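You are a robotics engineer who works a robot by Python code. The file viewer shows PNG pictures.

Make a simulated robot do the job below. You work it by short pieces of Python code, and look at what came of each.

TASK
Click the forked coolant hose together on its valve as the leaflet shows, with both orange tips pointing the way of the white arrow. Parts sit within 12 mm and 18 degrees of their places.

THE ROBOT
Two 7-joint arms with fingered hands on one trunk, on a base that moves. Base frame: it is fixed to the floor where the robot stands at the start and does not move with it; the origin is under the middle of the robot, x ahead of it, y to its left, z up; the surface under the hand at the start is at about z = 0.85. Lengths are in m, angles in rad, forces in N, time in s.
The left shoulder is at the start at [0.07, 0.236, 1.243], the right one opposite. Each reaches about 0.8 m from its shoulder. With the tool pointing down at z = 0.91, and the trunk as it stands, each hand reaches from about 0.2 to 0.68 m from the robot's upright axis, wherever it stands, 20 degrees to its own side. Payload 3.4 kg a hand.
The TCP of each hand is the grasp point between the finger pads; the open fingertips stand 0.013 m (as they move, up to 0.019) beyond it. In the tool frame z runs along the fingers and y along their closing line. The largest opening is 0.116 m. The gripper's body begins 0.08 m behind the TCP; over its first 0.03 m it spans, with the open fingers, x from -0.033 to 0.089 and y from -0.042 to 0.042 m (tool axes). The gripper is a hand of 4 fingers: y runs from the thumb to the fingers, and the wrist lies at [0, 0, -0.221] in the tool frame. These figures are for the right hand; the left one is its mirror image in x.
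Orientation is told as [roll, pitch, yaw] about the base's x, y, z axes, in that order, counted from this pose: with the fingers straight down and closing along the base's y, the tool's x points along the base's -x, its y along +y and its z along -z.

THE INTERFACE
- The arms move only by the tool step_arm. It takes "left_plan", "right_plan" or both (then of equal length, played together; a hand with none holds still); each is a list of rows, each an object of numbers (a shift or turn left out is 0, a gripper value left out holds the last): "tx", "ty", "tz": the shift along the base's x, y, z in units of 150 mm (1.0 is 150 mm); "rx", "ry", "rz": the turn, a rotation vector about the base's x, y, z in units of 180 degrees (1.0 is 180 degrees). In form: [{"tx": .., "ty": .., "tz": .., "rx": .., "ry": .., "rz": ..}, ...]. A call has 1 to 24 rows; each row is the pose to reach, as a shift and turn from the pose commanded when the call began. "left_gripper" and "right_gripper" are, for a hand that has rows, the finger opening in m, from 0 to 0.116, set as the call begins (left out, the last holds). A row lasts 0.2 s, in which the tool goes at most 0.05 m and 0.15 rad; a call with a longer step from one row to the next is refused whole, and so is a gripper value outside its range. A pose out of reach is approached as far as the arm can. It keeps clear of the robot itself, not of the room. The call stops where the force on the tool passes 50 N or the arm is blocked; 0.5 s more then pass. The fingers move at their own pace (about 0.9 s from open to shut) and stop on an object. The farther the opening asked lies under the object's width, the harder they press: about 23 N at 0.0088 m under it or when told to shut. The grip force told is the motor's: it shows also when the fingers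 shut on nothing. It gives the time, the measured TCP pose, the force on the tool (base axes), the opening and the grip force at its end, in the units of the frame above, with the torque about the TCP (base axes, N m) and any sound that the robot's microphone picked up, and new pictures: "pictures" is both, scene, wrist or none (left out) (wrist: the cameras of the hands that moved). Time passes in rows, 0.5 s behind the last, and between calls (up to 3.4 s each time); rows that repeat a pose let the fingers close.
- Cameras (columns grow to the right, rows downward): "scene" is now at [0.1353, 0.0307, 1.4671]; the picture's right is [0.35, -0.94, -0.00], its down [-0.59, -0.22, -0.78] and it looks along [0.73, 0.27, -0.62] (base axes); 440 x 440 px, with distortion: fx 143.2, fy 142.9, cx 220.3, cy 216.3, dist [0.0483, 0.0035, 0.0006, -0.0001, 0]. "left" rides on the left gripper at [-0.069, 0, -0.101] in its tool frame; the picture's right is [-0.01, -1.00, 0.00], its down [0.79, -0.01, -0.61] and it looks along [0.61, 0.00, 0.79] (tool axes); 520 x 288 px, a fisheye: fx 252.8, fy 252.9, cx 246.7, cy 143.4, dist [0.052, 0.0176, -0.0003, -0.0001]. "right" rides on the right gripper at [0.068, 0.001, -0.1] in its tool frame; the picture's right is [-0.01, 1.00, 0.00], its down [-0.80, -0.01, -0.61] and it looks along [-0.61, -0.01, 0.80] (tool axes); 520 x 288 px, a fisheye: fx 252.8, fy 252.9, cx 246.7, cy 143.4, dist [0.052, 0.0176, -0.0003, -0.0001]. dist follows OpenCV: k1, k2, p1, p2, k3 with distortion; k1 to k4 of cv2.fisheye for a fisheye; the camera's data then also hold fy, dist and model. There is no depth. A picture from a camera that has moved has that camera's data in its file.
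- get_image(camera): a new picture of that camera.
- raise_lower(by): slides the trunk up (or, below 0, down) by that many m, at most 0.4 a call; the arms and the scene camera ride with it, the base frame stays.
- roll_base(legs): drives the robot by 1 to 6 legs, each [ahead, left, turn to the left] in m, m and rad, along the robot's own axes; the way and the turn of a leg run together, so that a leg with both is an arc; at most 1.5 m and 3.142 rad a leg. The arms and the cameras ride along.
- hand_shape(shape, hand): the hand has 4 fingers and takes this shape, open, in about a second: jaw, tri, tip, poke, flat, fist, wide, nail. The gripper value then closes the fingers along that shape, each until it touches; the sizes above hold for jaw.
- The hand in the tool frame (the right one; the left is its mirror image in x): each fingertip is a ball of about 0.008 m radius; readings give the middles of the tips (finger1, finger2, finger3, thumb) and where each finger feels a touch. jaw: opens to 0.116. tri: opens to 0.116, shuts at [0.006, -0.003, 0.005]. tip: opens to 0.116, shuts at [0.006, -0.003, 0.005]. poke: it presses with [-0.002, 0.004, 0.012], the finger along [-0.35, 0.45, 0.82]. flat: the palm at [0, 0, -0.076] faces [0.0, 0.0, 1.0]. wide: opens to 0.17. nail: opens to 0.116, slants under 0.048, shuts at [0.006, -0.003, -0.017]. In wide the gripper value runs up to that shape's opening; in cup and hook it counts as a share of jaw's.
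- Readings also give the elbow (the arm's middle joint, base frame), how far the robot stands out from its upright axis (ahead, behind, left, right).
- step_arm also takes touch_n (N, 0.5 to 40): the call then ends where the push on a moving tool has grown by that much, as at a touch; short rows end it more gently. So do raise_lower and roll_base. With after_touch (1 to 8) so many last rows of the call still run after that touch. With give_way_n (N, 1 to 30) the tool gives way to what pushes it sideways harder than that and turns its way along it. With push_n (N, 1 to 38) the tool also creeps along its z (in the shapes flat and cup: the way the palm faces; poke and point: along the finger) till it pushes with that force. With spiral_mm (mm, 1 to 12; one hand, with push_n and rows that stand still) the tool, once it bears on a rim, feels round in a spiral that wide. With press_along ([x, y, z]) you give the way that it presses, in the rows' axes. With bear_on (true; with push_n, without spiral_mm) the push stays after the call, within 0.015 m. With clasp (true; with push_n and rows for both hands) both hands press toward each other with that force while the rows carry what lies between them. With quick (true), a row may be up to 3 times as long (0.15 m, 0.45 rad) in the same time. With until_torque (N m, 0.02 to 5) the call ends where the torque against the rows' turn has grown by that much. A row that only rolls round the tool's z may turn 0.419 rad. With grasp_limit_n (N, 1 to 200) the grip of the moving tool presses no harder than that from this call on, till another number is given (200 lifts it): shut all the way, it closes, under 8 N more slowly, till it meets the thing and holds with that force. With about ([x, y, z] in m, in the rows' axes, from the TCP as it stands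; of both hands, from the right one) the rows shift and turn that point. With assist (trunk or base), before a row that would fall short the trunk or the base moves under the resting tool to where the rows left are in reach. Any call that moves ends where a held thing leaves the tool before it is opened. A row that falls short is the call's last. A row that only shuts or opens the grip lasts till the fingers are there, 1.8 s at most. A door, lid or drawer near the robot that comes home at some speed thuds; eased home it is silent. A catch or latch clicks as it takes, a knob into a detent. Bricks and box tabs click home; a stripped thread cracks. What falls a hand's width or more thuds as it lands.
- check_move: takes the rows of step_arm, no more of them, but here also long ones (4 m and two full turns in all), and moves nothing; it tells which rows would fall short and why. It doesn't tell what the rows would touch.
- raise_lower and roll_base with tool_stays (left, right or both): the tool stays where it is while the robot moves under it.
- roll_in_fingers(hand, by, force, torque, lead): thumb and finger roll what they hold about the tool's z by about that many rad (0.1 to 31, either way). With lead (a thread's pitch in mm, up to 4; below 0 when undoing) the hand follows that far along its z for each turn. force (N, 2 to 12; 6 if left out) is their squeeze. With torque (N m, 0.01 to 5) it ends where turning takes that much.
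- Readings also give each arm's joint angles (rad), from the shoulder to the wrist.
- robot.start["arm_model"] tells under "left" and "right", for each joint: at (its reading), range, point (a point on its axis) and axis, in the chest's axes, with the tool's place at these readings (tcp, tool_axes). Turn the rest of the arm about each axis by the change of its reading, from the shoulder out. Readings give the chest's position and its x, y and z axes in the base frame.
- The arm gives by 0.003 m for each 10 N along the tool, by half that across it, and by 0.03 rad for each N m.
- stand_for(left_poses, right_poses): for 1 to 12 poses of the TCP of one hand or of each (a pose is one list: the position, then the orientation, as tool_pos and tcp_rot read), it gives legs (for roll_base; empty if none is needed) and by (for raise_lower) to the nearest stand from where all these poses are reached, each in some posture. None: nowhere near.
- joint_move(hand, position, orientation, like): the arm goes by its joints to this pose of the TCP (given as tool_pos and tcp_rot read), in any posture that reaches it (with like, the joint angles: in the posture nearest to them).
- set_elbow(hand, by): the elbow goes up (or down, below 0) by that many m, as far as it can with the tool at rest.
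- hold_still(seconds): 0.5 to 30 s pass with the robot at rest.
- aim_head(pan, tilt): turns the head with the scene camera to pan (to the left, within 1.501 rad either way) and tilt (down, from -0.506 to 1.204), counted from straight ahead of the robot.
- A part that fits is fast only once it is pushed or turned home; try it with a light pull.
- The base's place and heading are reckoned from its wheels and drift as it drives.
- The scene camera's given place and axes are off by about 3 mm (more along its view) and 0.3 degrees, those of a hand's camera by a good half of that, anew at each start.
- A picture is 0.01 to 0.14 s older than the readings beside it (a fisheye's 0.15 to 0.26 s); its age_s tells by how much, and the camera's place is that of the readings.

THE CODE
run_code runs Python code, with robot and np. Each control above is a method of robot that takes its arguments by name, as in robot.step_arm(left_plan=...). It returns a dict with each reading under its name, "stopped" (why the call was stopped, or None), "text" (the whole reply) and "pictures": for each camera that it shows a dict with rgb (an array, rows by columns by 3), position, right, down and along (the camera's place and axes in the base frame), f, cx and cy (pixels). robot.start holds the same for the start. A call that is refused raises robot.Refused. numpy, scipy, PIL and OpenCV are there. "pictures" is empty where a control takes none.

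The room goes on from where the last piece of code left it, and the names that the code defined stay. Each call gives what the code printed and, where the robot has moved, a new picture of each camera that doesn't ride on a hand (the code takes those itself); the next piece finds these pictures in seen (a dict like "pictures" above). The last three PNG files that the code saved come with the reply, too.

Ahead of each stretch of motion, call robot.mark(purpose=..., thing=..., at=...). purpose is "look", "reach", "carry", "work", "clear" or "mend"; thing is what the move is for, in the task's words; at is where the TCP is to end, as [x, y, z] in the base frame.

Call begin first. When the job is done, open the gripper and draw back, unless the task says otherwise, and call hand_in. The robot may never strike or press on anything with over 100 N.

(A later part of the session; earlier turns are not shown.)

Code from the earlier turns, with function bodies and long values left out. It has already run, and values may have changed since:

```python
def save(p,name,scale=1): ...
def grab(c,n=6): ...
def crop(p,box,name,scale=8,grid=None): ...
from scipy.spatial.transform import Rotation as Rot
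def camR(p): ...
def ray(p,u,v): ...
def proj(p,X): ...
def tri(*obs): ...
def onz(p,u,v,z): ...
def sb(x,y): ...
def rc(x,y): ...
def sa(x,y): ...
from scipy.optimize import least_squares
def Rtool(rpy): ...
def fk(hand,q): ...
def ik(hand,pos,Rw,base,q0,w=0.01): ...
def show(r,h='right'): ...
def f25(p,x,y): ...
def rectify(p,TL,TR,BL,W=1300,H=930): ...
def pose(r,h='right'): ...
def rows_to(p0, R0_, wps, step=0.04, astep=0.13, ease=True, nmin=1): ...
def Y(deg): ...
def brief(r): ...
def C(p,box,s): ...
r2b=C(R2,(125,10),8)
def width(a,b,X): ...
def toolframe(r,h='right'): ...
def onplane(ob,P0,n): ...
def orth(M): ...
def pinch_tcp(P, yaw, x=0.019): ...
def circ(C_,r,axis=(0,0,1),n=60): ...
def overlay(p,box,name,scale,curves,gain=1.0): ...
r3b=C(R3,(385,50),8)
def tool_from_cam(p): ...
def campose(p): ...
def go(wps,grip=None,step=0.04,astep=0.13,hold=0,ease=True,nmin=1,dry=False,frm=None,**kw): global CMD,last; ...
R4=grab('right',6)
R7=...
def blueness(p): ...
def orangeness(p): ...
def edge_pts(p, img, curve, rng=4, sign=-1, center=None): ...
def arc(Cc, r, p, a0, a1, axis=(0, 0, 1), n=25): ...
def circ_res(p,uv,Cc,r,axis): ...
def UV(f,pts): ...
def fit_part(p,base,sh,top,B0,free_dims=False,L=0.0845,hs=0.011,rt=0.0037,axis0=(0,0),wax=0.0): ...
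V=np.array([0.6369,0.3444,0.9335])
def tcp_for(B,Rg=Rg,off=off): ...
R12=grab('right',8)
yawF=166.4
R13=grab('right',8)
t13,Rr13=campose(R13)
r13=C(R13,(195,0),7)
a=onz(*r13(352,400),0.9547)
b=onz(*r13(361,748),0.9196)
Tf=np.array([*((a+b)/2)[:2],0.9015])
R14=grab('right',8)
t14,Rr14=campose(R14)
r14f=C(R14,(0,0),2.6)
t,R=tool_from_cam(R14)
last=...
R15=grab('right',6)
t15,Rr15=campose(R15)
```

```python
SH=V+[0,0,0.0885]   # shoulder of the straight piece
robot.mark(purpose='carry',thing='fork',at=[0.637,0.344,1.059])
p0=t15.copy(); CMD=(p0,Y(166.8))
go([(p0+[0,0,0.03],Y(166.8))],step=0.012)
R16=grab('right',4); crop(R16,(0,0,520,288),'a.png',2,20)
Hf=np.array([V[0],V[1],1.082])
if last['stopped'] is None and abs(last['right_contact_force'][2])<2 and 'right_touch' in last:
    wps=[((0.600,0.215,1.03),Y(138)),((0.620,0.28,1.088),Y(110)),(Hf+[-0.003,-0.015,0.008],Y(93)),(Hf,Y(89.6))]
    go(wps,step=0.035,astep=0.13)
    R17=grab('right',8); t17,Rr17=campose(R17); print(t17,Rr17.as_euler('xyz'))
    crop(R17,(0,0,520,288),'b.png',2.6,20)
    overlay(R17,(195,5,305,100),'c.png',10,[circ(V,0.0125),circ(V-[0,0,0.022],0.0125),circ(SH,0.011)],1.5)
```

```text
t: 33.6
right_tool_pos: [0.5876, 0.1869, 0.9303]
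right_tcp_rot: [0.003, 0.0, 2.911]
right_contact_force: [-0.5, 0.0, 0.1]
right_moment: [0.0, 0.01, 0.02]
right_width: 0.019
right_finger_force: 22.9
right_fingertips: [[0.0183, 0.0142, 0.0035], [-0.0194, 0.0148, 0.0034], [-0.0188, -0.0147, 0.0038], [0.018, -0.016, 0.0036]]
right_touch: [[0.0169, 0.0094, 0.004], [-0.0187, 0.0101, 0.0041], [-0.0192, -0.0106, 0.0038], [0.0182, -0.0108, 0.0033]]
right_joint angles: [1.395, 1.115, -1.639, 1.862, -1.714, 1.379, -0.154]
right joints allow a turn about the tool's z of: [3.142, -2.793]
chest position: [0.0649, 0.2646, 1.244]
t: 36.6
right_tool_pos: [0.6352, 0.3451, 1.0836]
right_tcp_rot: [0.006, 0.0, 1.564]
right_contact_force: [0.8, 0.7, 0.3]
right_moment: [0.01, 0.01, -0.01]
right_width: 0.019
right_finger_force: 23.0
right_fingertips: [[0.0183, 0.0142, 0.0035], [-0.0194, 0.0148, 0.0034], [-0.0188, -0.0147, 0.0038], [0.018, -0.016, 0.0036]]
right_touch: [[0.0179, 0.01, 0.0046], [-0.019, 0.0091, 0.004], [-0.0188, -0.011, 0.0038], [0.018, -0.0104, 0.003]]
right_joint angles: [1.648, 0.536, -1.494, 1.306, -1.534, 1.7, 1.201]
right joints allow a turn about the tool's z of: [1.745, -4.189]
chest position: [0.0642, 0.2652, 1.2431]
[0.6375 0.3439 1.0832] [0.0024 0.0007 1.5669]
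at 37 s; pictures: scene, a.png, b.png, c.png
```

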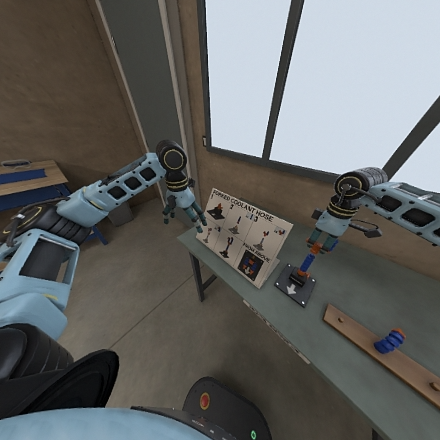

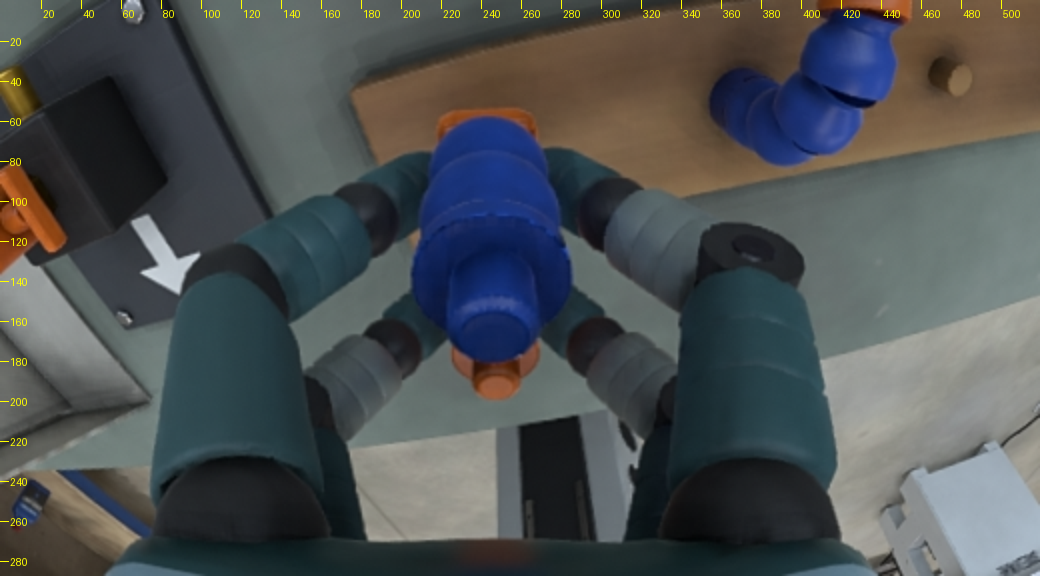

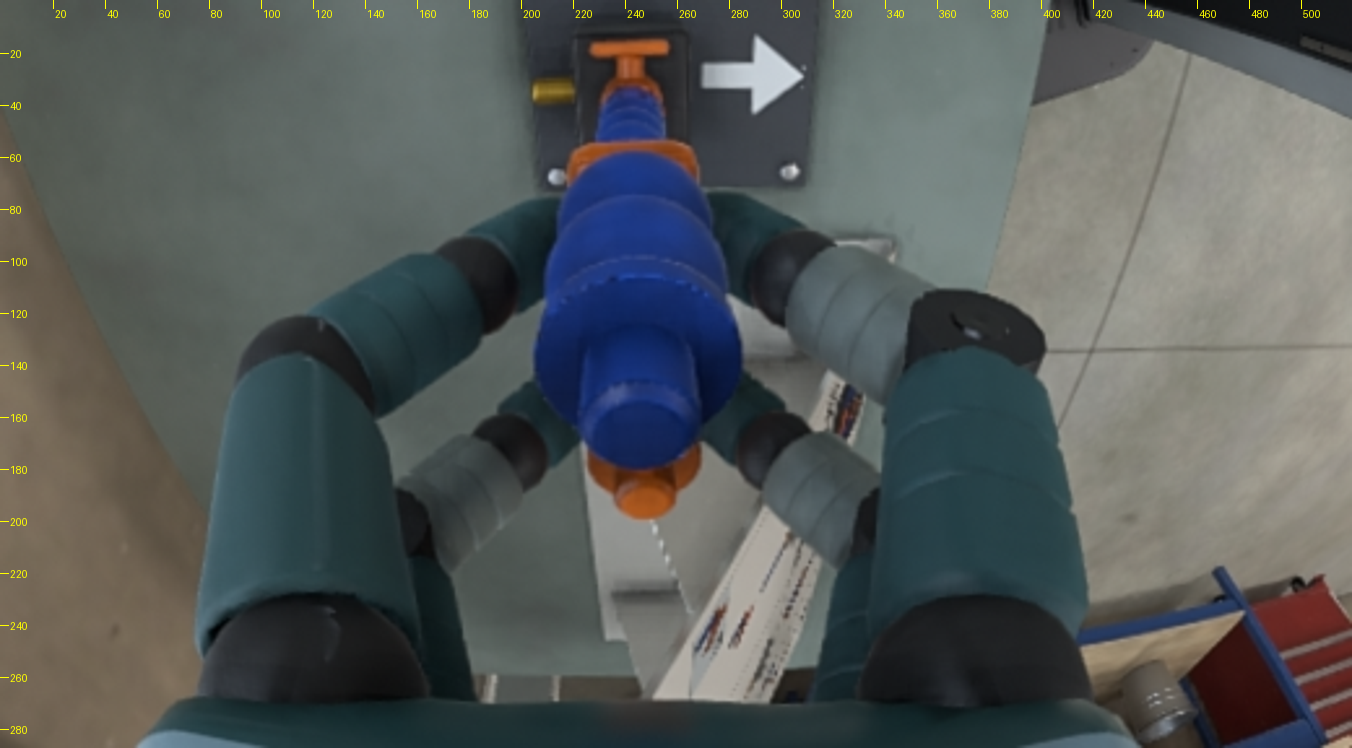

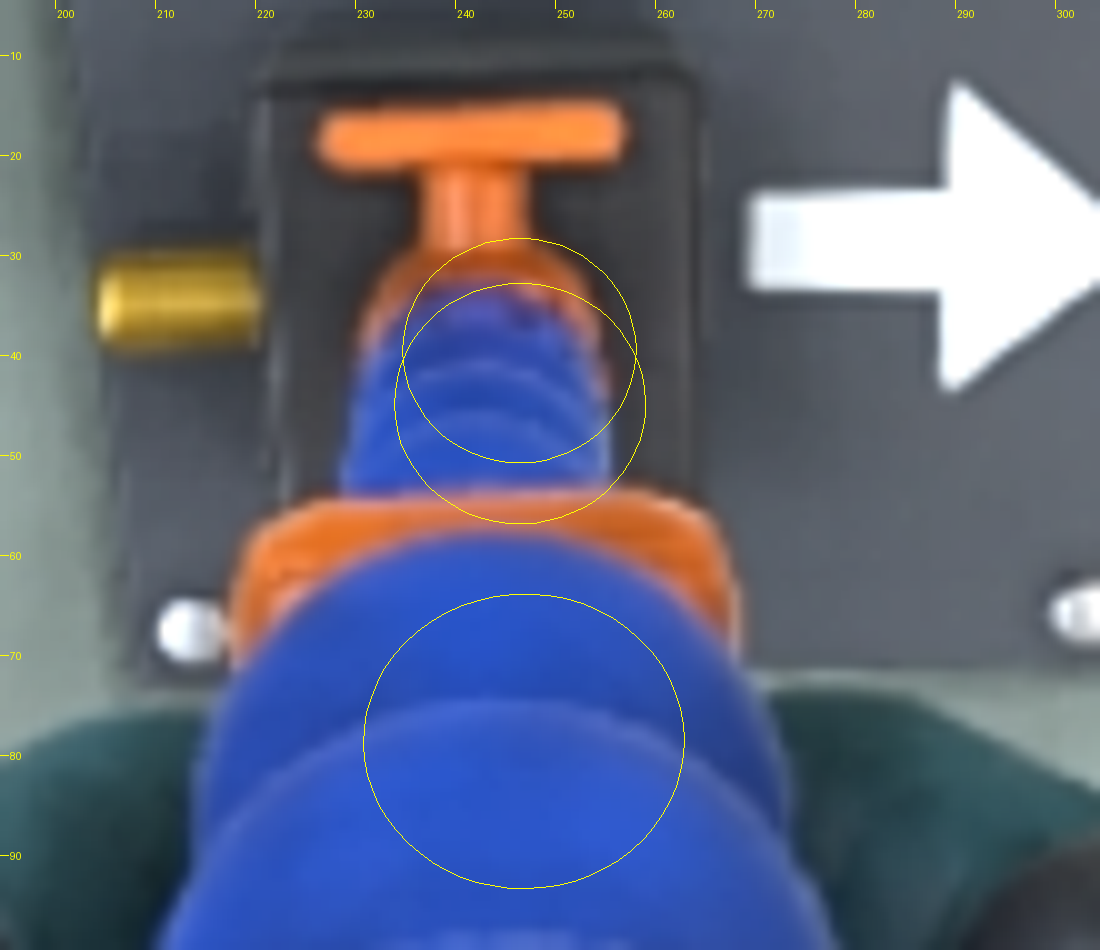

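```python
crop(dict(R17,rgb=R17['rgb']*1.4),(195,45,295,205),'a.png',7,10)
S3=grab('scene',10); crop(dict(S3,rgb=S3['rgb']*1.5),(285,215,345,290),'b.png',13,10)
```

```text
at 37 s; pictures: a.png, b.png
```

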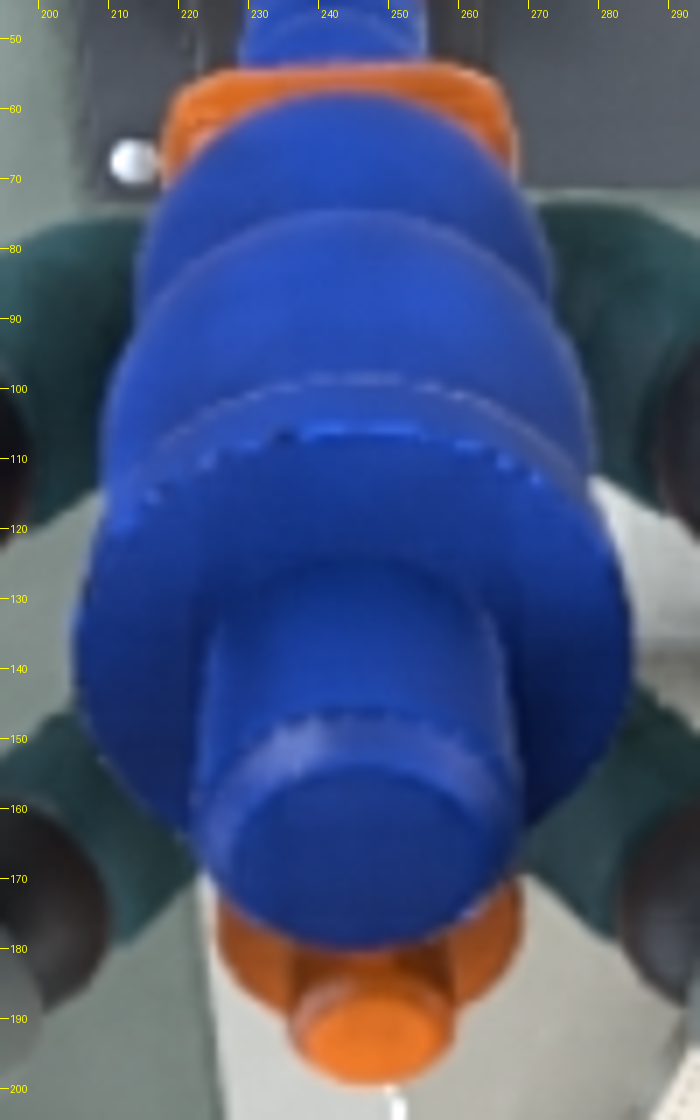

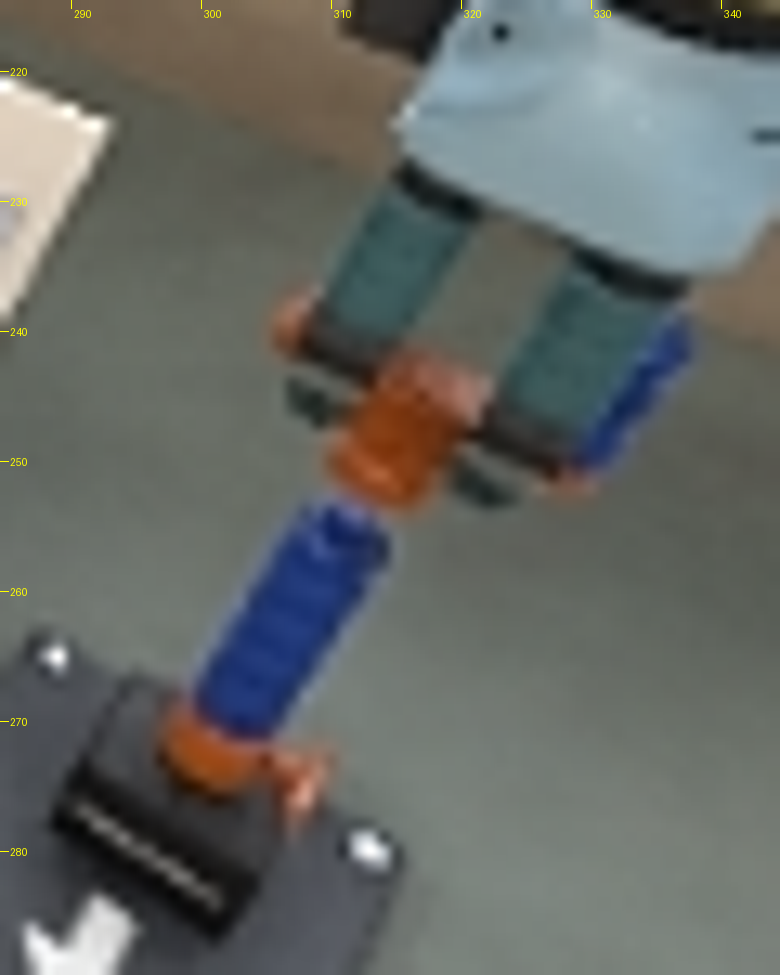

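```python
r14=C(R14,(195,45),7); r17=C(R17,(195,45),7); r17c=C(R17,(195,5),10)
# fork features in its own frame (x toward long arm, z up, origin socket mouth); calibrate on R14 (upright on its peg)
def fork_pts(g):
    hl,hs_,xe,ze=g
    return np.array([[0.025,0,hl],[0.025,0,hl-0.0108],[-0.025,0,hs_],[xe,0,ze]])
o14=UV(r14,[(346,832),(347,640),(347,1025),(346,60)])
o17=UV(r17,[(358,855),(354,660),(372,1038),(339,64)])
def fit_fork(p,obs,widths,x0,g,freeg=False,prior=None):
    def f(x):
        gg=g if not freeg else np.r_[g[0],x[6],g[2],x[7]]
        Rf=Rot.from_rotvec([x[3],x[4],0])*Rot.from_euler('z',x[5])
        P_=x[:3]+Rf.apply(fork_pts(gg)); res=(proj(p,P_)-obs).ravel()
        w=[]
        for c_,wd in zip([P_[1],x[:3]+Rf.apply([-0.025,0,gg[1]-0.0108])],widths):
            q=proj(p,circ(c_,0.011,Rf.apply([0,0,1]),200)); w.append(np.ptp(q[:,0])-wd)
        return np.r_[res,w,prior*x[3:5]]
    s=least_squares(f,x0,x_scale=.001); return s.x,np.round(s.fun,2)
g=np.array([0.089,0.054,0.036,0.037])
x14,e=fit_fork(R14,o14,[(623-70)/7,(502-191)/7],[0.591,0.1875,0.865,0,0,np.radians(-13.3),0.054,0.037],g,True,3000); print(x14,e)
g[1],g[3]=x14[6],x14[7]
x17,e=fit_fork(R17,o17,[(635-72)/7,(524-216)/7],[0.637,0.344,1.047,0,0,np.radians(-90)],g,False,20); print(x17,e,np.degrees(x17[5]))
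t,R=tool_from_cam(R17); print('socket in tool',R.T@(x17[:3]-t))
t_,R_=tool_from_cam(R14); print('R14 socket in tool',R_.T@(x14[:3]-t_))
# valve seen in this picture
vb=UV(r17c,[(368,305),(385,272),(415,250),(540,248),(572,268),(593,305)])
print('hose base rim', least_squares(lambda x:circ_res(R17,UV(r17c,[(385,320),(420,292),(475,282),(530,292),(565,318)]),[x[0],x[1],V[2]+0.004],0.011,(0,0,1)),[0.64,0.344],x_scale=.001).x)
print('valve foot', least_squares(lambda x:circ_res(R17,vb,[x[0],x[1],V[2]-0.022],0.0125,(0,0,1)),[0.64,0.344],x_scale=.001).x)
r12f=C(R12,(0,0),2.6); r17f=C(R17,(0,0),2.6); r7f=C(R7,(0,0),2.6)
print('screw fl',onz(*r17f(556,177),0.862),onz(*r12f(729,160),0.862),onz(*r7f(816,215),0.862))
print('screw nl',onz(*r17f(791,172),0.862))
print('arrow',onz(*r17f(702,75),0.8604),onz(*r17f(805,76),0.8604))
```

```text
[ 0.593   0.1878  0.8661  0.     -0.     -0.2441  0.0535  0.0376] [-0.26 -0.66 -0.19  0.61  0.15  0.21  0.57  0.01  0.54 -1.29  0.02 -0.02]
[ 0.6382  0.3416  1.0505 -0.006  -0.0136 -1.5566] [-0.02 -0.35 -0.01  0.42  0.01 -0.09  0.04  0.04  0.35 -0.54 -0.12 -0.27] -89.1848770550361
socket in tool [ 0.0023 -0.0008  0.0326]
R14 socket in tool [ 0.002  -0.0009  0.0338]
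hose base rim [0.6412 0.3415]
valve foot [0.6411 0.3433]
screw fl [0.6816 0.3937 0.862 ] [0.6758 0.3943 0.862 ] [0.676  0.3947 0.862 ]
screw nl [0.5604 0.3916 0.862 ]
arrow [0.6079 0.3424 0.8604] [0.5572 0.3414 0.8604]
at 37 s; pictures: none, as the robot has not moved
```

```python
x14,e=fit_fork(R14,o14,np.array([(623-70)/7,(502-191)/7])*0.011/0.0115,[0.591,0.1875,0.865,0,0,np.radians(-13.3),0.054,0.037],g,True,3000); print(x14,e)
g[1],g[3]=x14[6],x14[7]
x17,e=fit_fork(R17,o17,np.array([(635-72)/7,(524-216)/7])*0.011/0.0115,[0.637,0.344,1.047,0,0,np.radians(-90)],g,False,20); print(x17,e,np.degrees(x17[5]))
t,R=tool_from_cam(R17); sock_t=R.T@(x17[:3]-t); print('socket in tool',sock_t)
c=np.r_[np.array([0.6404,0.3432])-x17[:2],0]; print(c)
assert np.linalg.norm(c)<0.004
Rg=Rot.from_rotvec([0,0.007,0])*Rr17
c=c+np.array([0.007*0.036,0,0])
go([(t17+c+[0,0,-0.008],Rg)],step=0.004,frm=(t17,Rr17),ease=False)
R18=grab('right',8); t18,Rr18=campose(R18); print(t18,Rr18.as_euler('xyz'))
V17=np.array([0.6412,0.3433,0.9335])
overlay(R18,(195,5,305,100),'c.png',10,[circ(V17,0.0125),circ(V17-[0,0,0.022],0.0125)],1.5)
```

```text
[ 0.5911  0.1883  0.8636  0.     -0.     -0.244   0.0541  0.0335] [-0.26 -1.18 -0.19  1.3   0.15  0.04  0.58  0.01  0.5  -0.27  0.02 -0.02]
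[ 0.6383  0.3436  1.0481 -0.0064 -0.0137 -1.5562] [-0.03 -0.88  0.01  1.14  0.   -0.25  0.04 -0.    0.3   0.45 -0.13 -0.27] -89.16203744010804
socket in tool [ 0.0003 -0.0009  0.0351]
[ 0.0021 -0.0004  0.    ]
t: 38.4
right_tool_pos: [0.6393, 0.344, 1.0758]
right_tcp_rot: [0.011, 0.005, 1.566]
right_contact_force: [0.3, -0.8, -0.7]
right_moment: [0.02, 0.03, -0.02]
right_width: 0.019
right_finger_force: 22.9
right_fingertips: [[0.0183, 0.0142, 0.0035], [-0.0194, 0.0148, 0.0034], [-0.0188, -0.0147, 0.0038], [0.018, -0.016, 0.0036]]
right_touch: [[0.0183, 0.0092, 0.0042], [-0.0193, 0.0095, 0.0047], [-0.019, -0.0104, 0.0046], [0.0181, -0.0122, 0.0038]]
right_joint angles: [1.637, 0.529, -1.501, 1.285, -1.539, 1.695, 1.187]
right joints allow a turn about the tool's z of: [1.745, -4.189]
chest position: [0.0643, 0.2654, 1.2431]
[0.6394 0.3441 1.0753] [0.0098 0.0064 1.566 ]
at 38 s; pictures: scene, c.png
```

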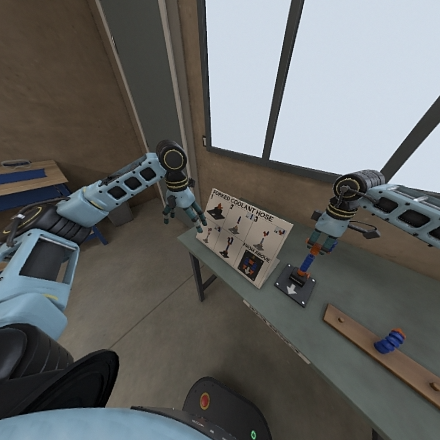

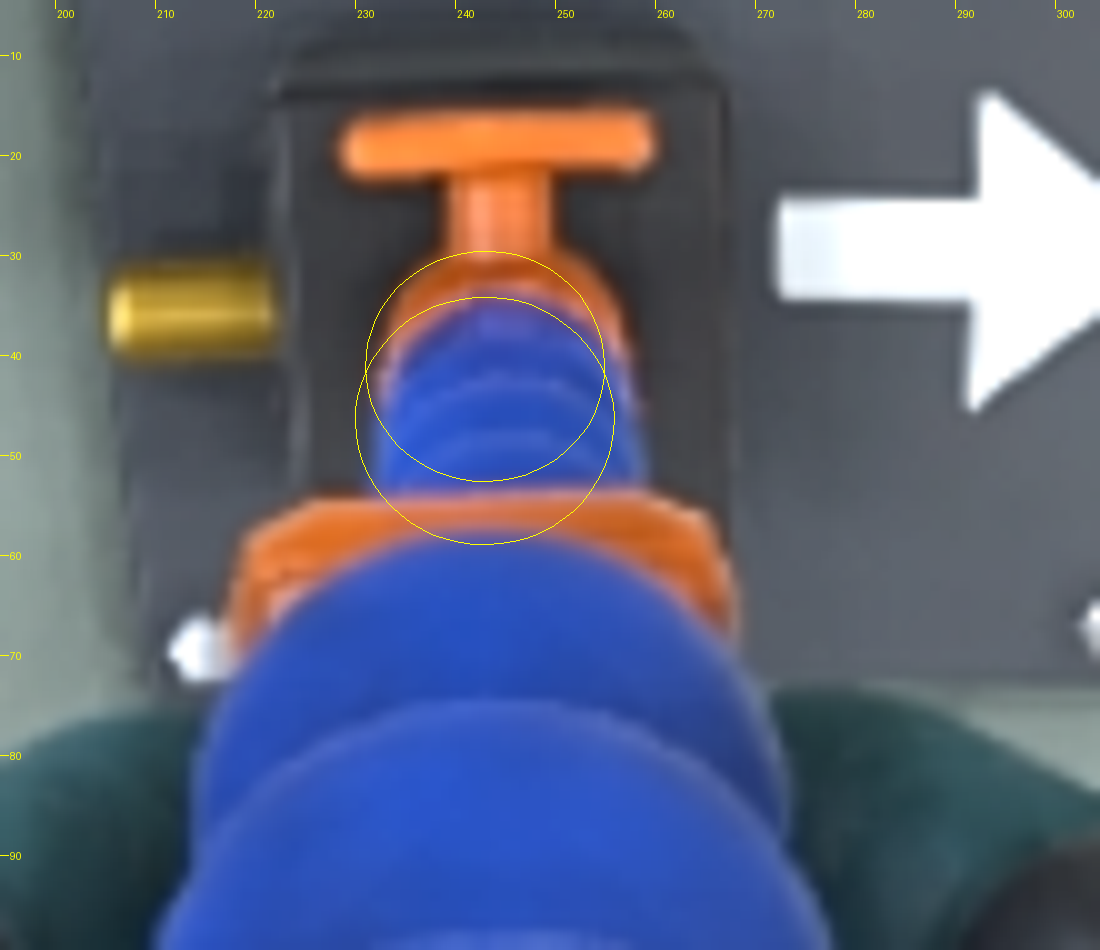

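```python
c=np.array([-0.0005,-0.0006,0])
go([(t18+c+[0,0,-0.003],Rr18),(t18+c+[0,0,-0.021],Rr18)],step=0.003,frm=(t18,Rr18),ease=False,touch_n=3)
R19=grab('right',6); t19,Rr19=campose(R19); t,R=tool_from_cam(R19); print(t19,Rr19.as_euler('xyz'),'socket',t+R@sock_t)
overlay(R19,(195,5,305,100),'c.png',8,[circ(V17,0.0125),circ(V17-[0,0,0.022],0.0125)],1.5)
S4=grab('scene',8); crop(dict(S4,rgb=S4['rgb']*1.5),(285,215,345,290),'b.png',11,10)
```

```text
t: 40.4
right_tool_pos: [0.6383, 0.3436, 1.0636]
right_tcp_rot: [0.013, 0.005, 1.566]
right_contact_force: [-2.1, 0.7, -2.9]
right_moment: [0.01, 0.05, 0.0]
right_width: 0.019
right_finger_force: 22.8
right_fingertips: [[0.0183, 0.0142, 0.0035], [-0.0194, 0.0148, 0.0034], [-0.0188, -0.0147, 0.0038], [0.018, -0.016, 0.0036]]
right_touch: [[0.0184, 0.0086, 0.0038], [-0.0195, 0.0103, 0.0045], [-0.0197, -0.0109, 0.0038], [0.0175, -0.0118, 0.0042]]
right_joint angles: [1.614, 0.534, -1.508, 1.293, -1.548, 1.672, 1.187]
right joints allow a turn about the tool's z of: [1.745, -4.189]
chest position: [0.0637, 0.2656, 1.2431]
stopped in row 7 (right hand): the force on the tool changed by as much as was asked; the commanded pose now lies on the row's line, as far along as the tool got
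[0.6374 0.3438 1.0646] [0.0123 0.0047 1.5654] socket [0.6378 0.3434 1.0295]
at 40 s; pictures: scene, c.png, b.png
```

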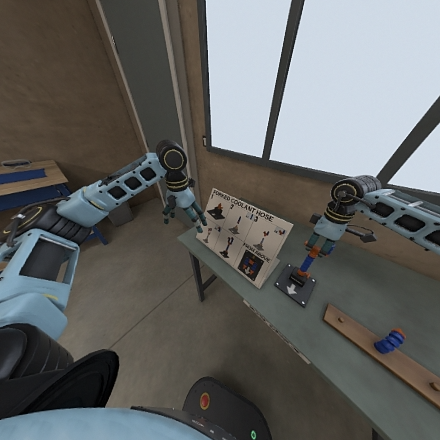

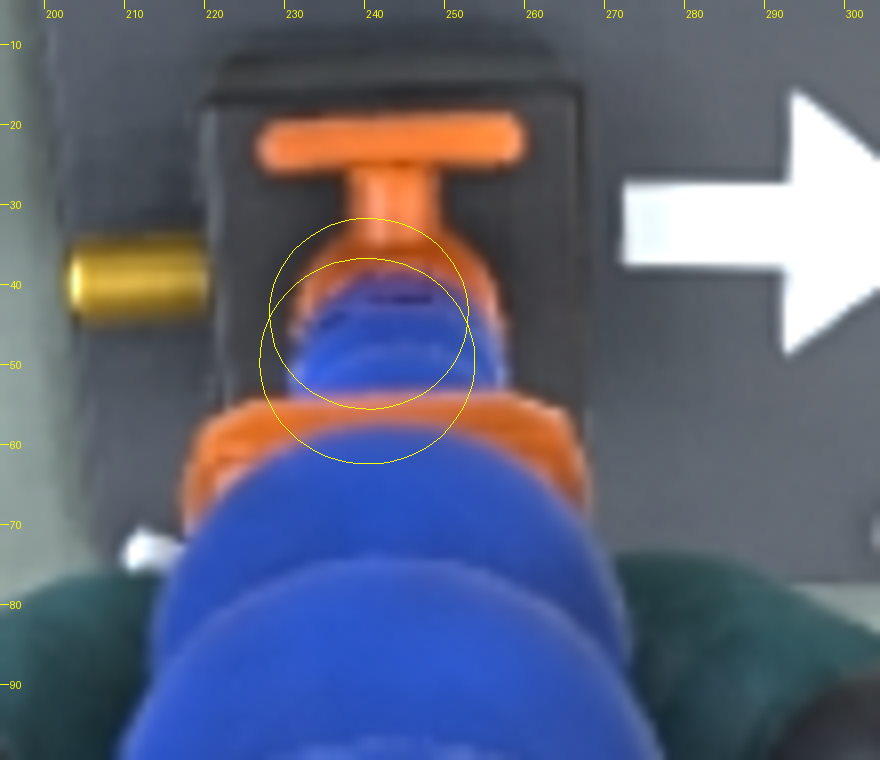

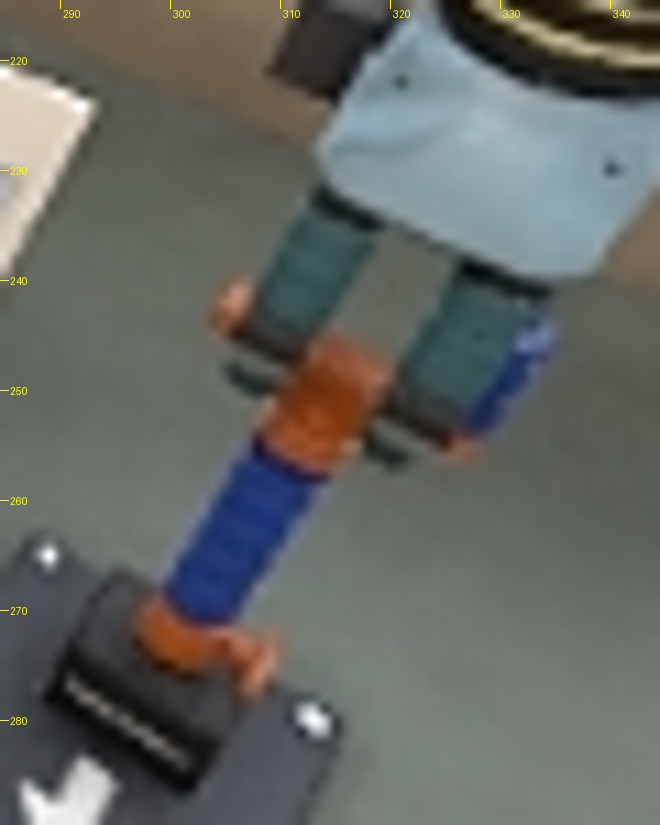

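```python
robot.mark(purpose='work',thing='fork, press onto the straight piece',at=[0.6378,0.3436,1.057])
row=dict(tx=-0.0004/0.15,ty=0.0002/0.15)
last=robot.step_arm(right_plan=[row]*7,push_n=15,press_along=[0,0,-1]); brief(last)
R20=grab('right',6); t20,Rr20=campose(R20); t,R=tool_from_cam(R20); print(t20,Rr20.as_euler('xyz'),'socket',t+R@sock_t)
crop(R20,(0,0,520,288),'a.png',2,20)
S4=grab('scene',8); crop(dict(S4,rgb=S4['rgb']*1.5),(285,215,345,290),'b.png',11,10)
```

```text
t: 42.0
right_tool_pos: [0.6373, 0.3441, 1.0557]
right_tcp_rot: [0.007, 0.004, 1.566]
right_contact_force: [-0.6, 0.9, 14.9]
right_mean force: [-0.49, 1.14, 11.27]
right_moment: [0.02, 0.03, 0.02]
right_width: 0.0191
right_finger_force: 22.9
right_fingertips: [[0.0183, 0.0142, 0.0035], [-0.0194, 0.0148, 0.0034], [-0.0188, -0.0147, 0.0038], [0.018, -0.016, 0.0036]]
right_touch: [[0.0184, 0.0092, 0.0041], [-0.0195, 0.0098, 0.0046], [-0.0192, -0.0104, 0.0049], [0.0185, -0.0117, 0.0032]]
right_joint angles: [1.599, 0.534, -1.513, 1.295, -1.56, 1.651, 1.187]
right joints allow a turn about the tool's z of: [1.745, -4.189]
chest position: [0.0635, 0.2655, 1.2437]
heard: snap
[0.6379 0.3431 1.0533] [0.007  0.0029 1.5634] socket [0.6385 0.3427 1.0182]
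at 42 s; pictures: scene, a.png, b.png
```

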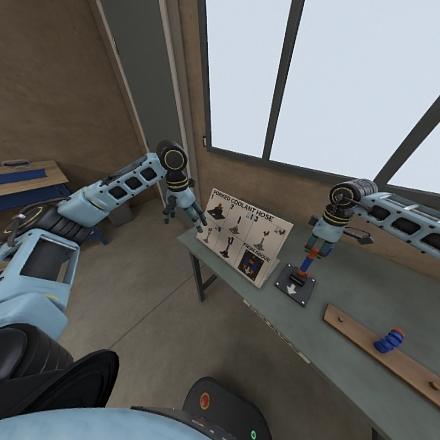

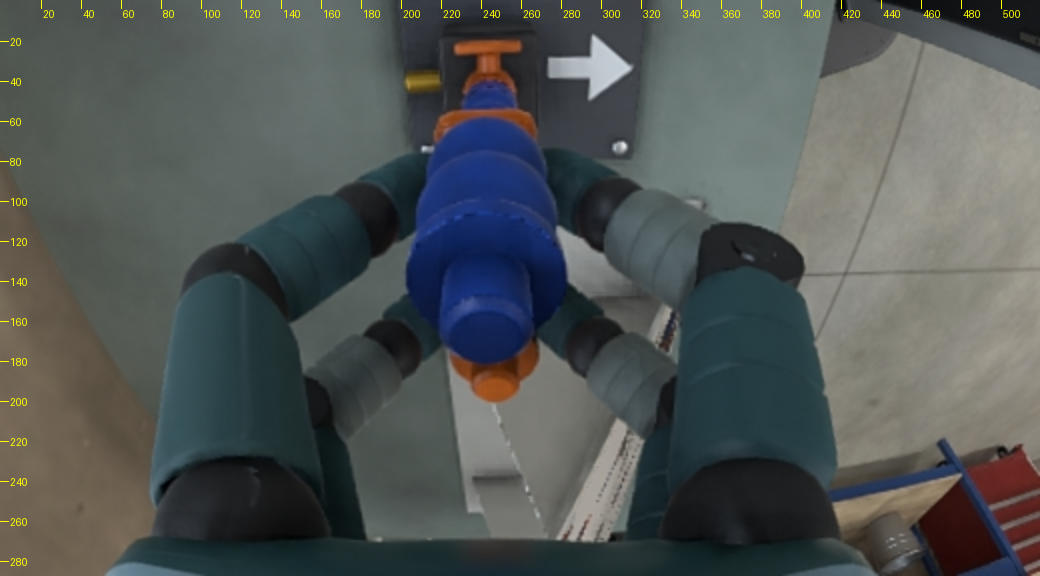

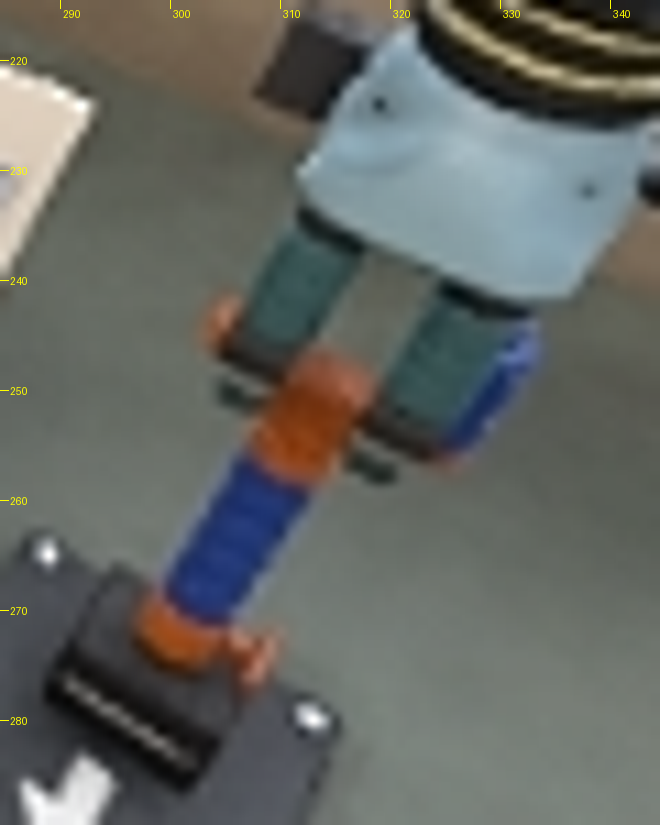

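```python
robot.mark(purpose='work',thing='fork, light pull test',at=[0.6375,0.344,1.057])
last=robot.step_arm(right_plan=[dict(tz=z/0.15) for z in (0.003,0.006,0.0085,0.0105)]); brief(last)
R21=grab('right',4); t21,Rr21=campose(R21); t,R=tool_from_cam(R21); print(t21,Rr21.as_euler('xyz'),'socket',t+R@sock_t)
crop(R21,(0,0,520,288),'a.png',2,20)
```

```text
t: 43.1
right_tool_pos: [0.6373, 0.3446, 1.0555]
right_tcp_rot: [0.012, 0.005, 1.567]
right_contact_force: [-3.4, 0.6, -4.2]
right_moment: [0.03, 0.03, -0.02]
right_width: 0.0192
right_finger_force: 23.0
right_fingertips: [[0.0183, 0.0142, 0.0035], [-0.0194, 0.0148, 0.0034], [-0.0188, -0.0147, 0.0038], [0.019, -0.0161, 0.0038]]
right_touch: [[0.0182, 0.0091, 0.0047], [-0.0193, 0.0098, 0.0043], [-0.0182, -0.0113, 0.0033], [0.0189, -0.0113, 0.0044]]
right_joint angles: [1.602, 0.538, -1.511, 1.302, -1.557, 1.658, 1.192]
right joints allow a turn about the tool's z of: [1.745, -4.189]
chest position: [0.0643, 0.2663, 1.2443]
[0.6374 0.3444 1.0552] [0.0109 0.0056 1.5658] socket [0.6379 0.344  1.0202]
at 43 s; pictures: scene, a.png
```

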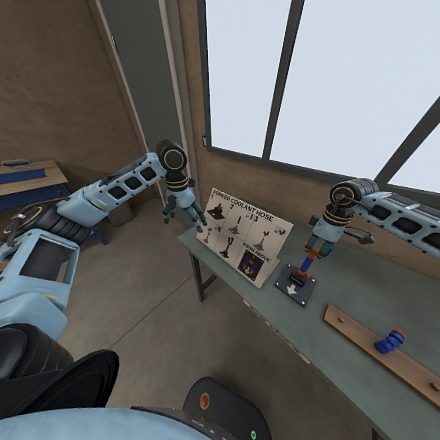

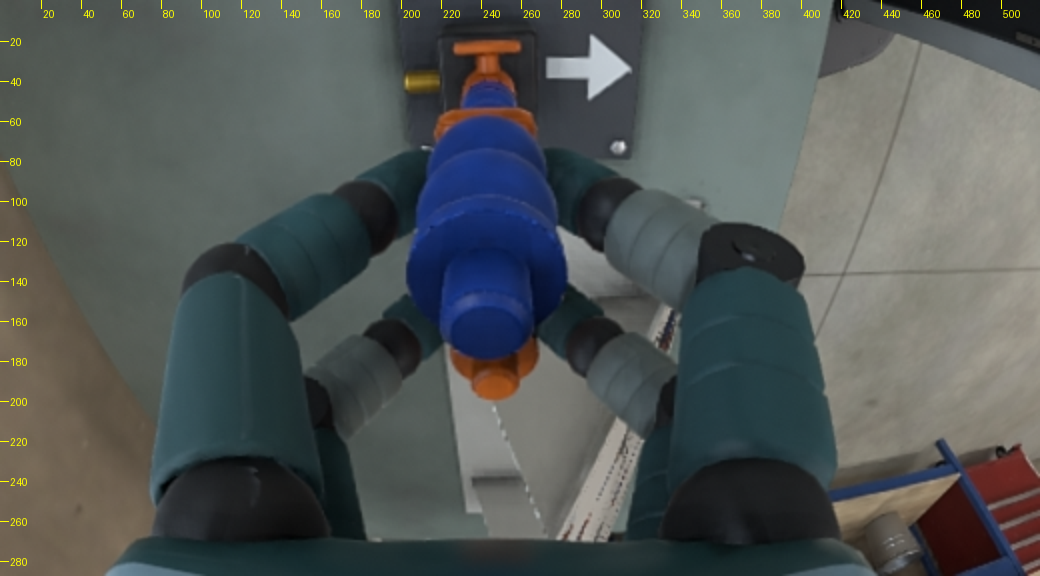

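```python
robot.mark(purpose='clear',thing='fork',at=[0.637,0.344,1.135])
p0=np.array([0.6378,0.3442,1.0575])
rows=[dict(tz=-0.002/0.15,tx=-0.0005/0.15)]*3+rows_to(p0,Rr21,[(p0+[-0.001,0,0.078],Y(89.6))],step=0.03)
last=robot.step_arm(right_plan=rows,right_gripper=0.040); brief(last)
R22=grab('right',8); t22,Rr22=campose(R22); print(t22,Rr22.as_euler('xyz'))
S5=grab('scene',8)
crop(R22,(0,0,520,288),'a.png',2.6,20)
CMD=(t22,Y(89.6))
NL=np.array([0.5898,0.0985,0.8645]); yawN=-14.2
Tn=pinch_tcp((NL[0],NL[1],0.955),yawN)
wps=[((0.630,0.265,1.135),Y(58)),((0.615,0.14,1.04),Y(8)),(Tn,Y(yawN))]
ck=go(wps,astep=0.14,dry=True); print(ck['text'])
if last['stopped'] is None and 'every row is in reach' in ck['text'] and t22[2]>1.13:
    robot.mark(purpose='reach',thing='first nozzle piece',at=[float(Tn[0]),float(Tn[1]),0.90])
    go(wps,astep=0.14)
    R23=grab('right',8); t23,Rr23=campose(R23); print(t23,Rr23.as_euler('xyz'))
    crop(R23,(0,0,520,288),'b.png',2.6,20)
```

```text
t: 45.0
right_tool_pos: [0.6372, 0.3429, 1.136]
right_tcp_rot: [0.001, -0.004, 1.558]
right_contact_force: [-0.2, 0.2, -0.2]
right_moment: [-0.02, 0.01, 0.02]
right_width: 0.04
right_finger_force: 0.0
right_fingertips: [[0.0192, 0.0286, 0.0051], [-0.0198, 0.0274, 0.0048], [-0.0192, -0.0281, 0.0055], [0.0189, -0.0283, 0.0055]]
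right_joint angles: [1.728, 0.51, -1.45, 1.248, -1.501, 1.794, 1.189]
right joints allow a turn about the tool's z of: [1.745, -4.189]
chest position: [0.065, 0.2647, 1.2445]
[0.6379 0.3443 1.136 ] [-0.0018 -0.0048  1.557 ]
14
every row is in reach
right fingertips at the last pose, as now bent (base frame): [[0.596, 0.125, 0.955], [0.633, 0.116, 0.955], [0.619, 0.061, 0.955], [0.582, 0.071, 0.955]]
t: 49.1
right_tool_pos: [0.6073, 0.0938, 0.9585]
right_tcp_rot: [-0.004, -0.001, -0.247]
right_contact_force: [-0.4, 0.0, 0.7]
right_moment: [0.01, -0.01, -0.02]
right_width: 0.04
right_finger_force: 0.1
right_fingertips: [[0.0192, 0.0286, 0.0051], [-0.0198, 0.0274, 0.0048], [-0.0192, -0.0281, 0.0055], [0.0189, -0.0283, 0.0055]]
right_joint angles: [1.384, 1.372, -1.559, 1.88, -1.662, 1.421, 2.754]
right joints allow a turn about the tool's z of: [0.175, -5.76]
chest position: [0.064, 0.2644, 1.2435]
[0.6056 0.094  0.9579] [-0.006  -0.0023 -0.25  ]
at 49 s; pictures: scene, a.png, b.png
```

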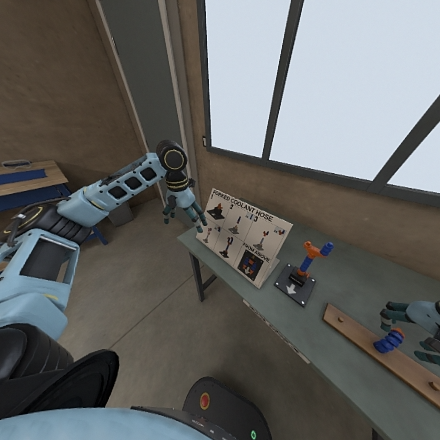

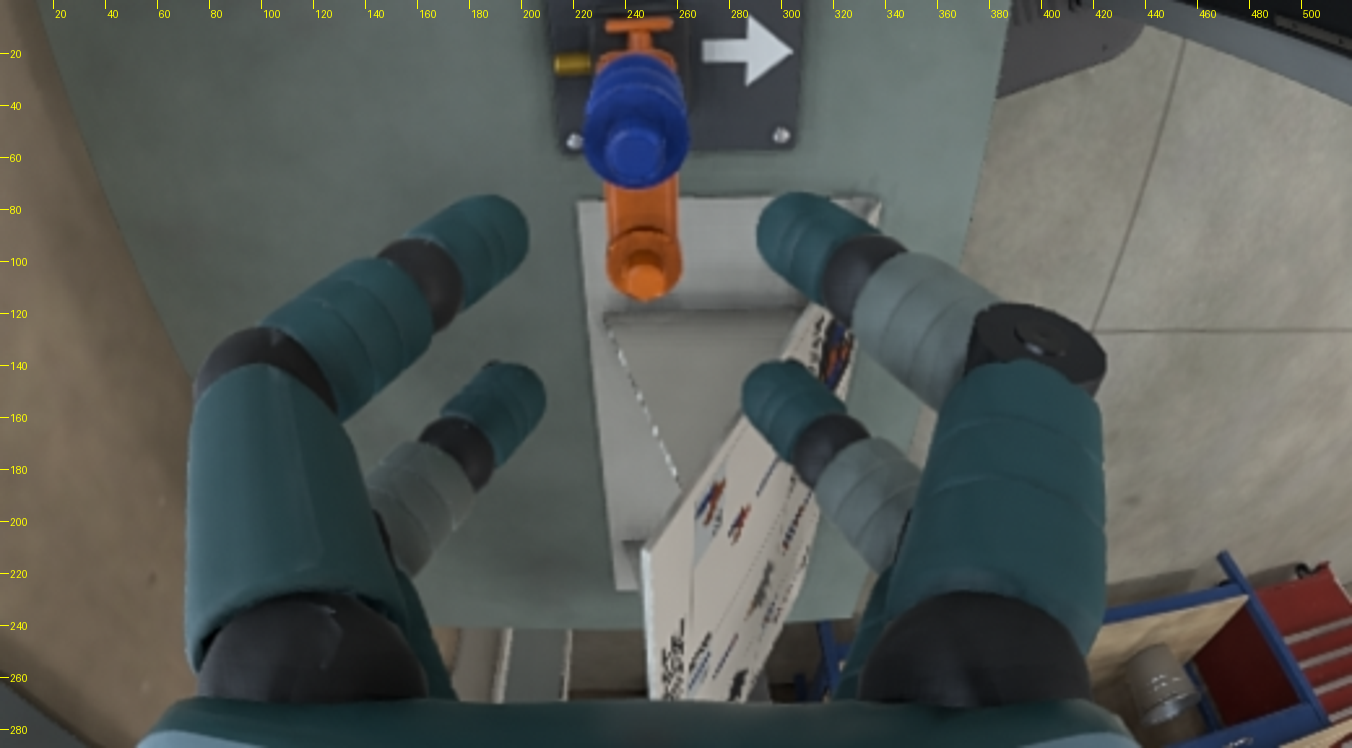

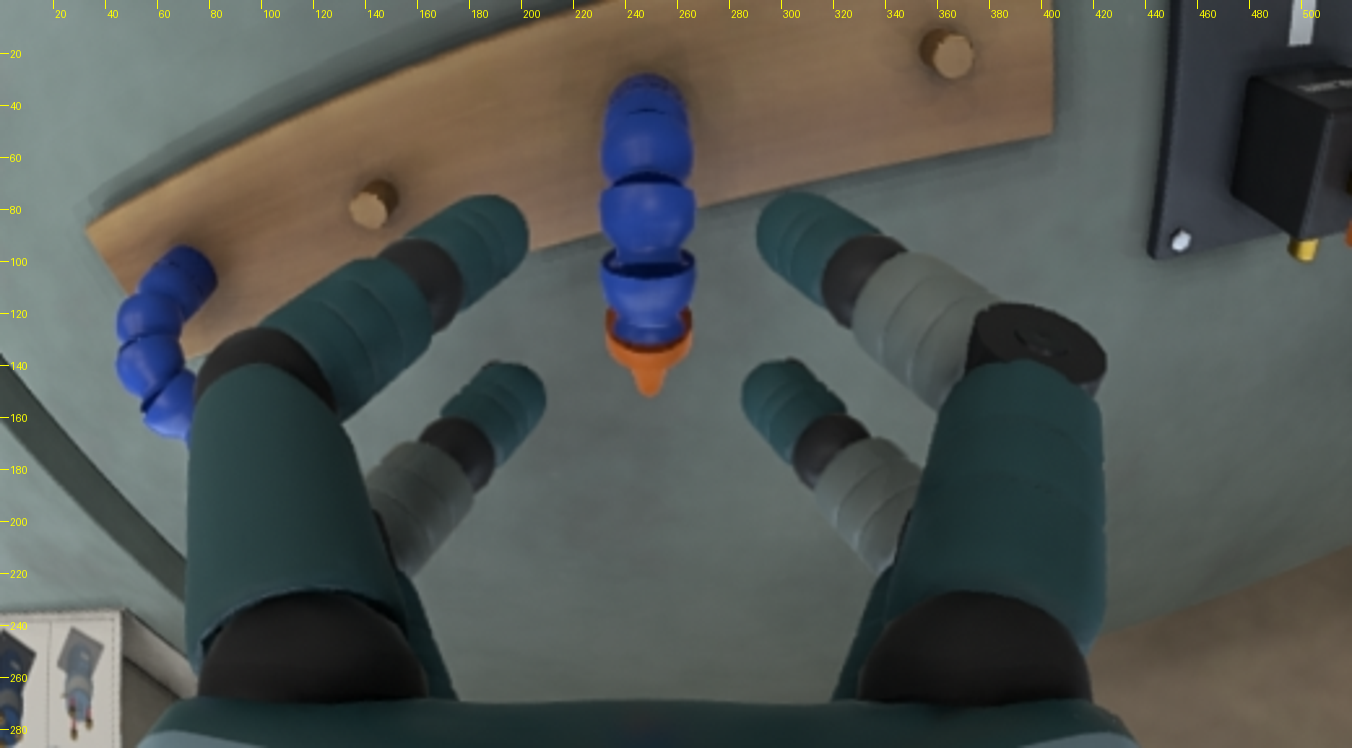

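```python
r23f=C(R23,(0,0),2.6)
crop(dict(R23,rgb=R23['rgb']*1.4),(210,20,290,160),'a.png',7,10)
bl=blueness(R23)
e=edge_pts(R23,bl,arc(NL,0.011,R23,-55,55),rng=4,center=NL)
s=least_squares(lambda x:circ_res(R23,e,[x[0],x[1],0.8645],0.011,(0,0,1)),NL[:2],x_scale=.001); print(s.x,np.std(s.fun)); NLc=np.r_[s.x,0.8645]
tipL=onz(*r23f(650,392),0.9135); print(tipL,np.degrees(np.arctan2(*(tipL-NLc)[1::-1])),np.linalg.norm((tipL-NLc)[:2]))
# side view of the far nozzle from R4, with sphere markers along the assumed centre line
NR=np.array([0.594,-0.0807,0.8645]); dR=Y(26.3).apply([1,0,0]); dL=Y(-14.2).apply([1,0,0])
def sph(p,Cc,r): return circ(Cc,r,np.array(Cc)-p['position'])
cl=[(0,0.014),(0.0,0.030),(0.0133,0.0495),(0.031,0.058)]
overlay(R14,(360,0,510,115),'b.png',8,[circ(NLc+[0.0015,0,0],0.011)]+[sph(R14,NLc+[0.0015,0,0]+dL*a+[0,0,h],0.011) for a,h in cl],1.4)
overlay(R4,(25,15,125,180),'c.png',6,[circ(NR,0.011)]+[sph(R4,NR+dR*a+[0,0,h],0.011) for a,h in cl],1.4)
```

```text
[0.5894 0.0993] 0.10616265808452831
[0.6543 0.0834 0.9135] -13.779634791001868 0.06684041609467828
at 49 s; pictures: a.png, b.png, c.png
```

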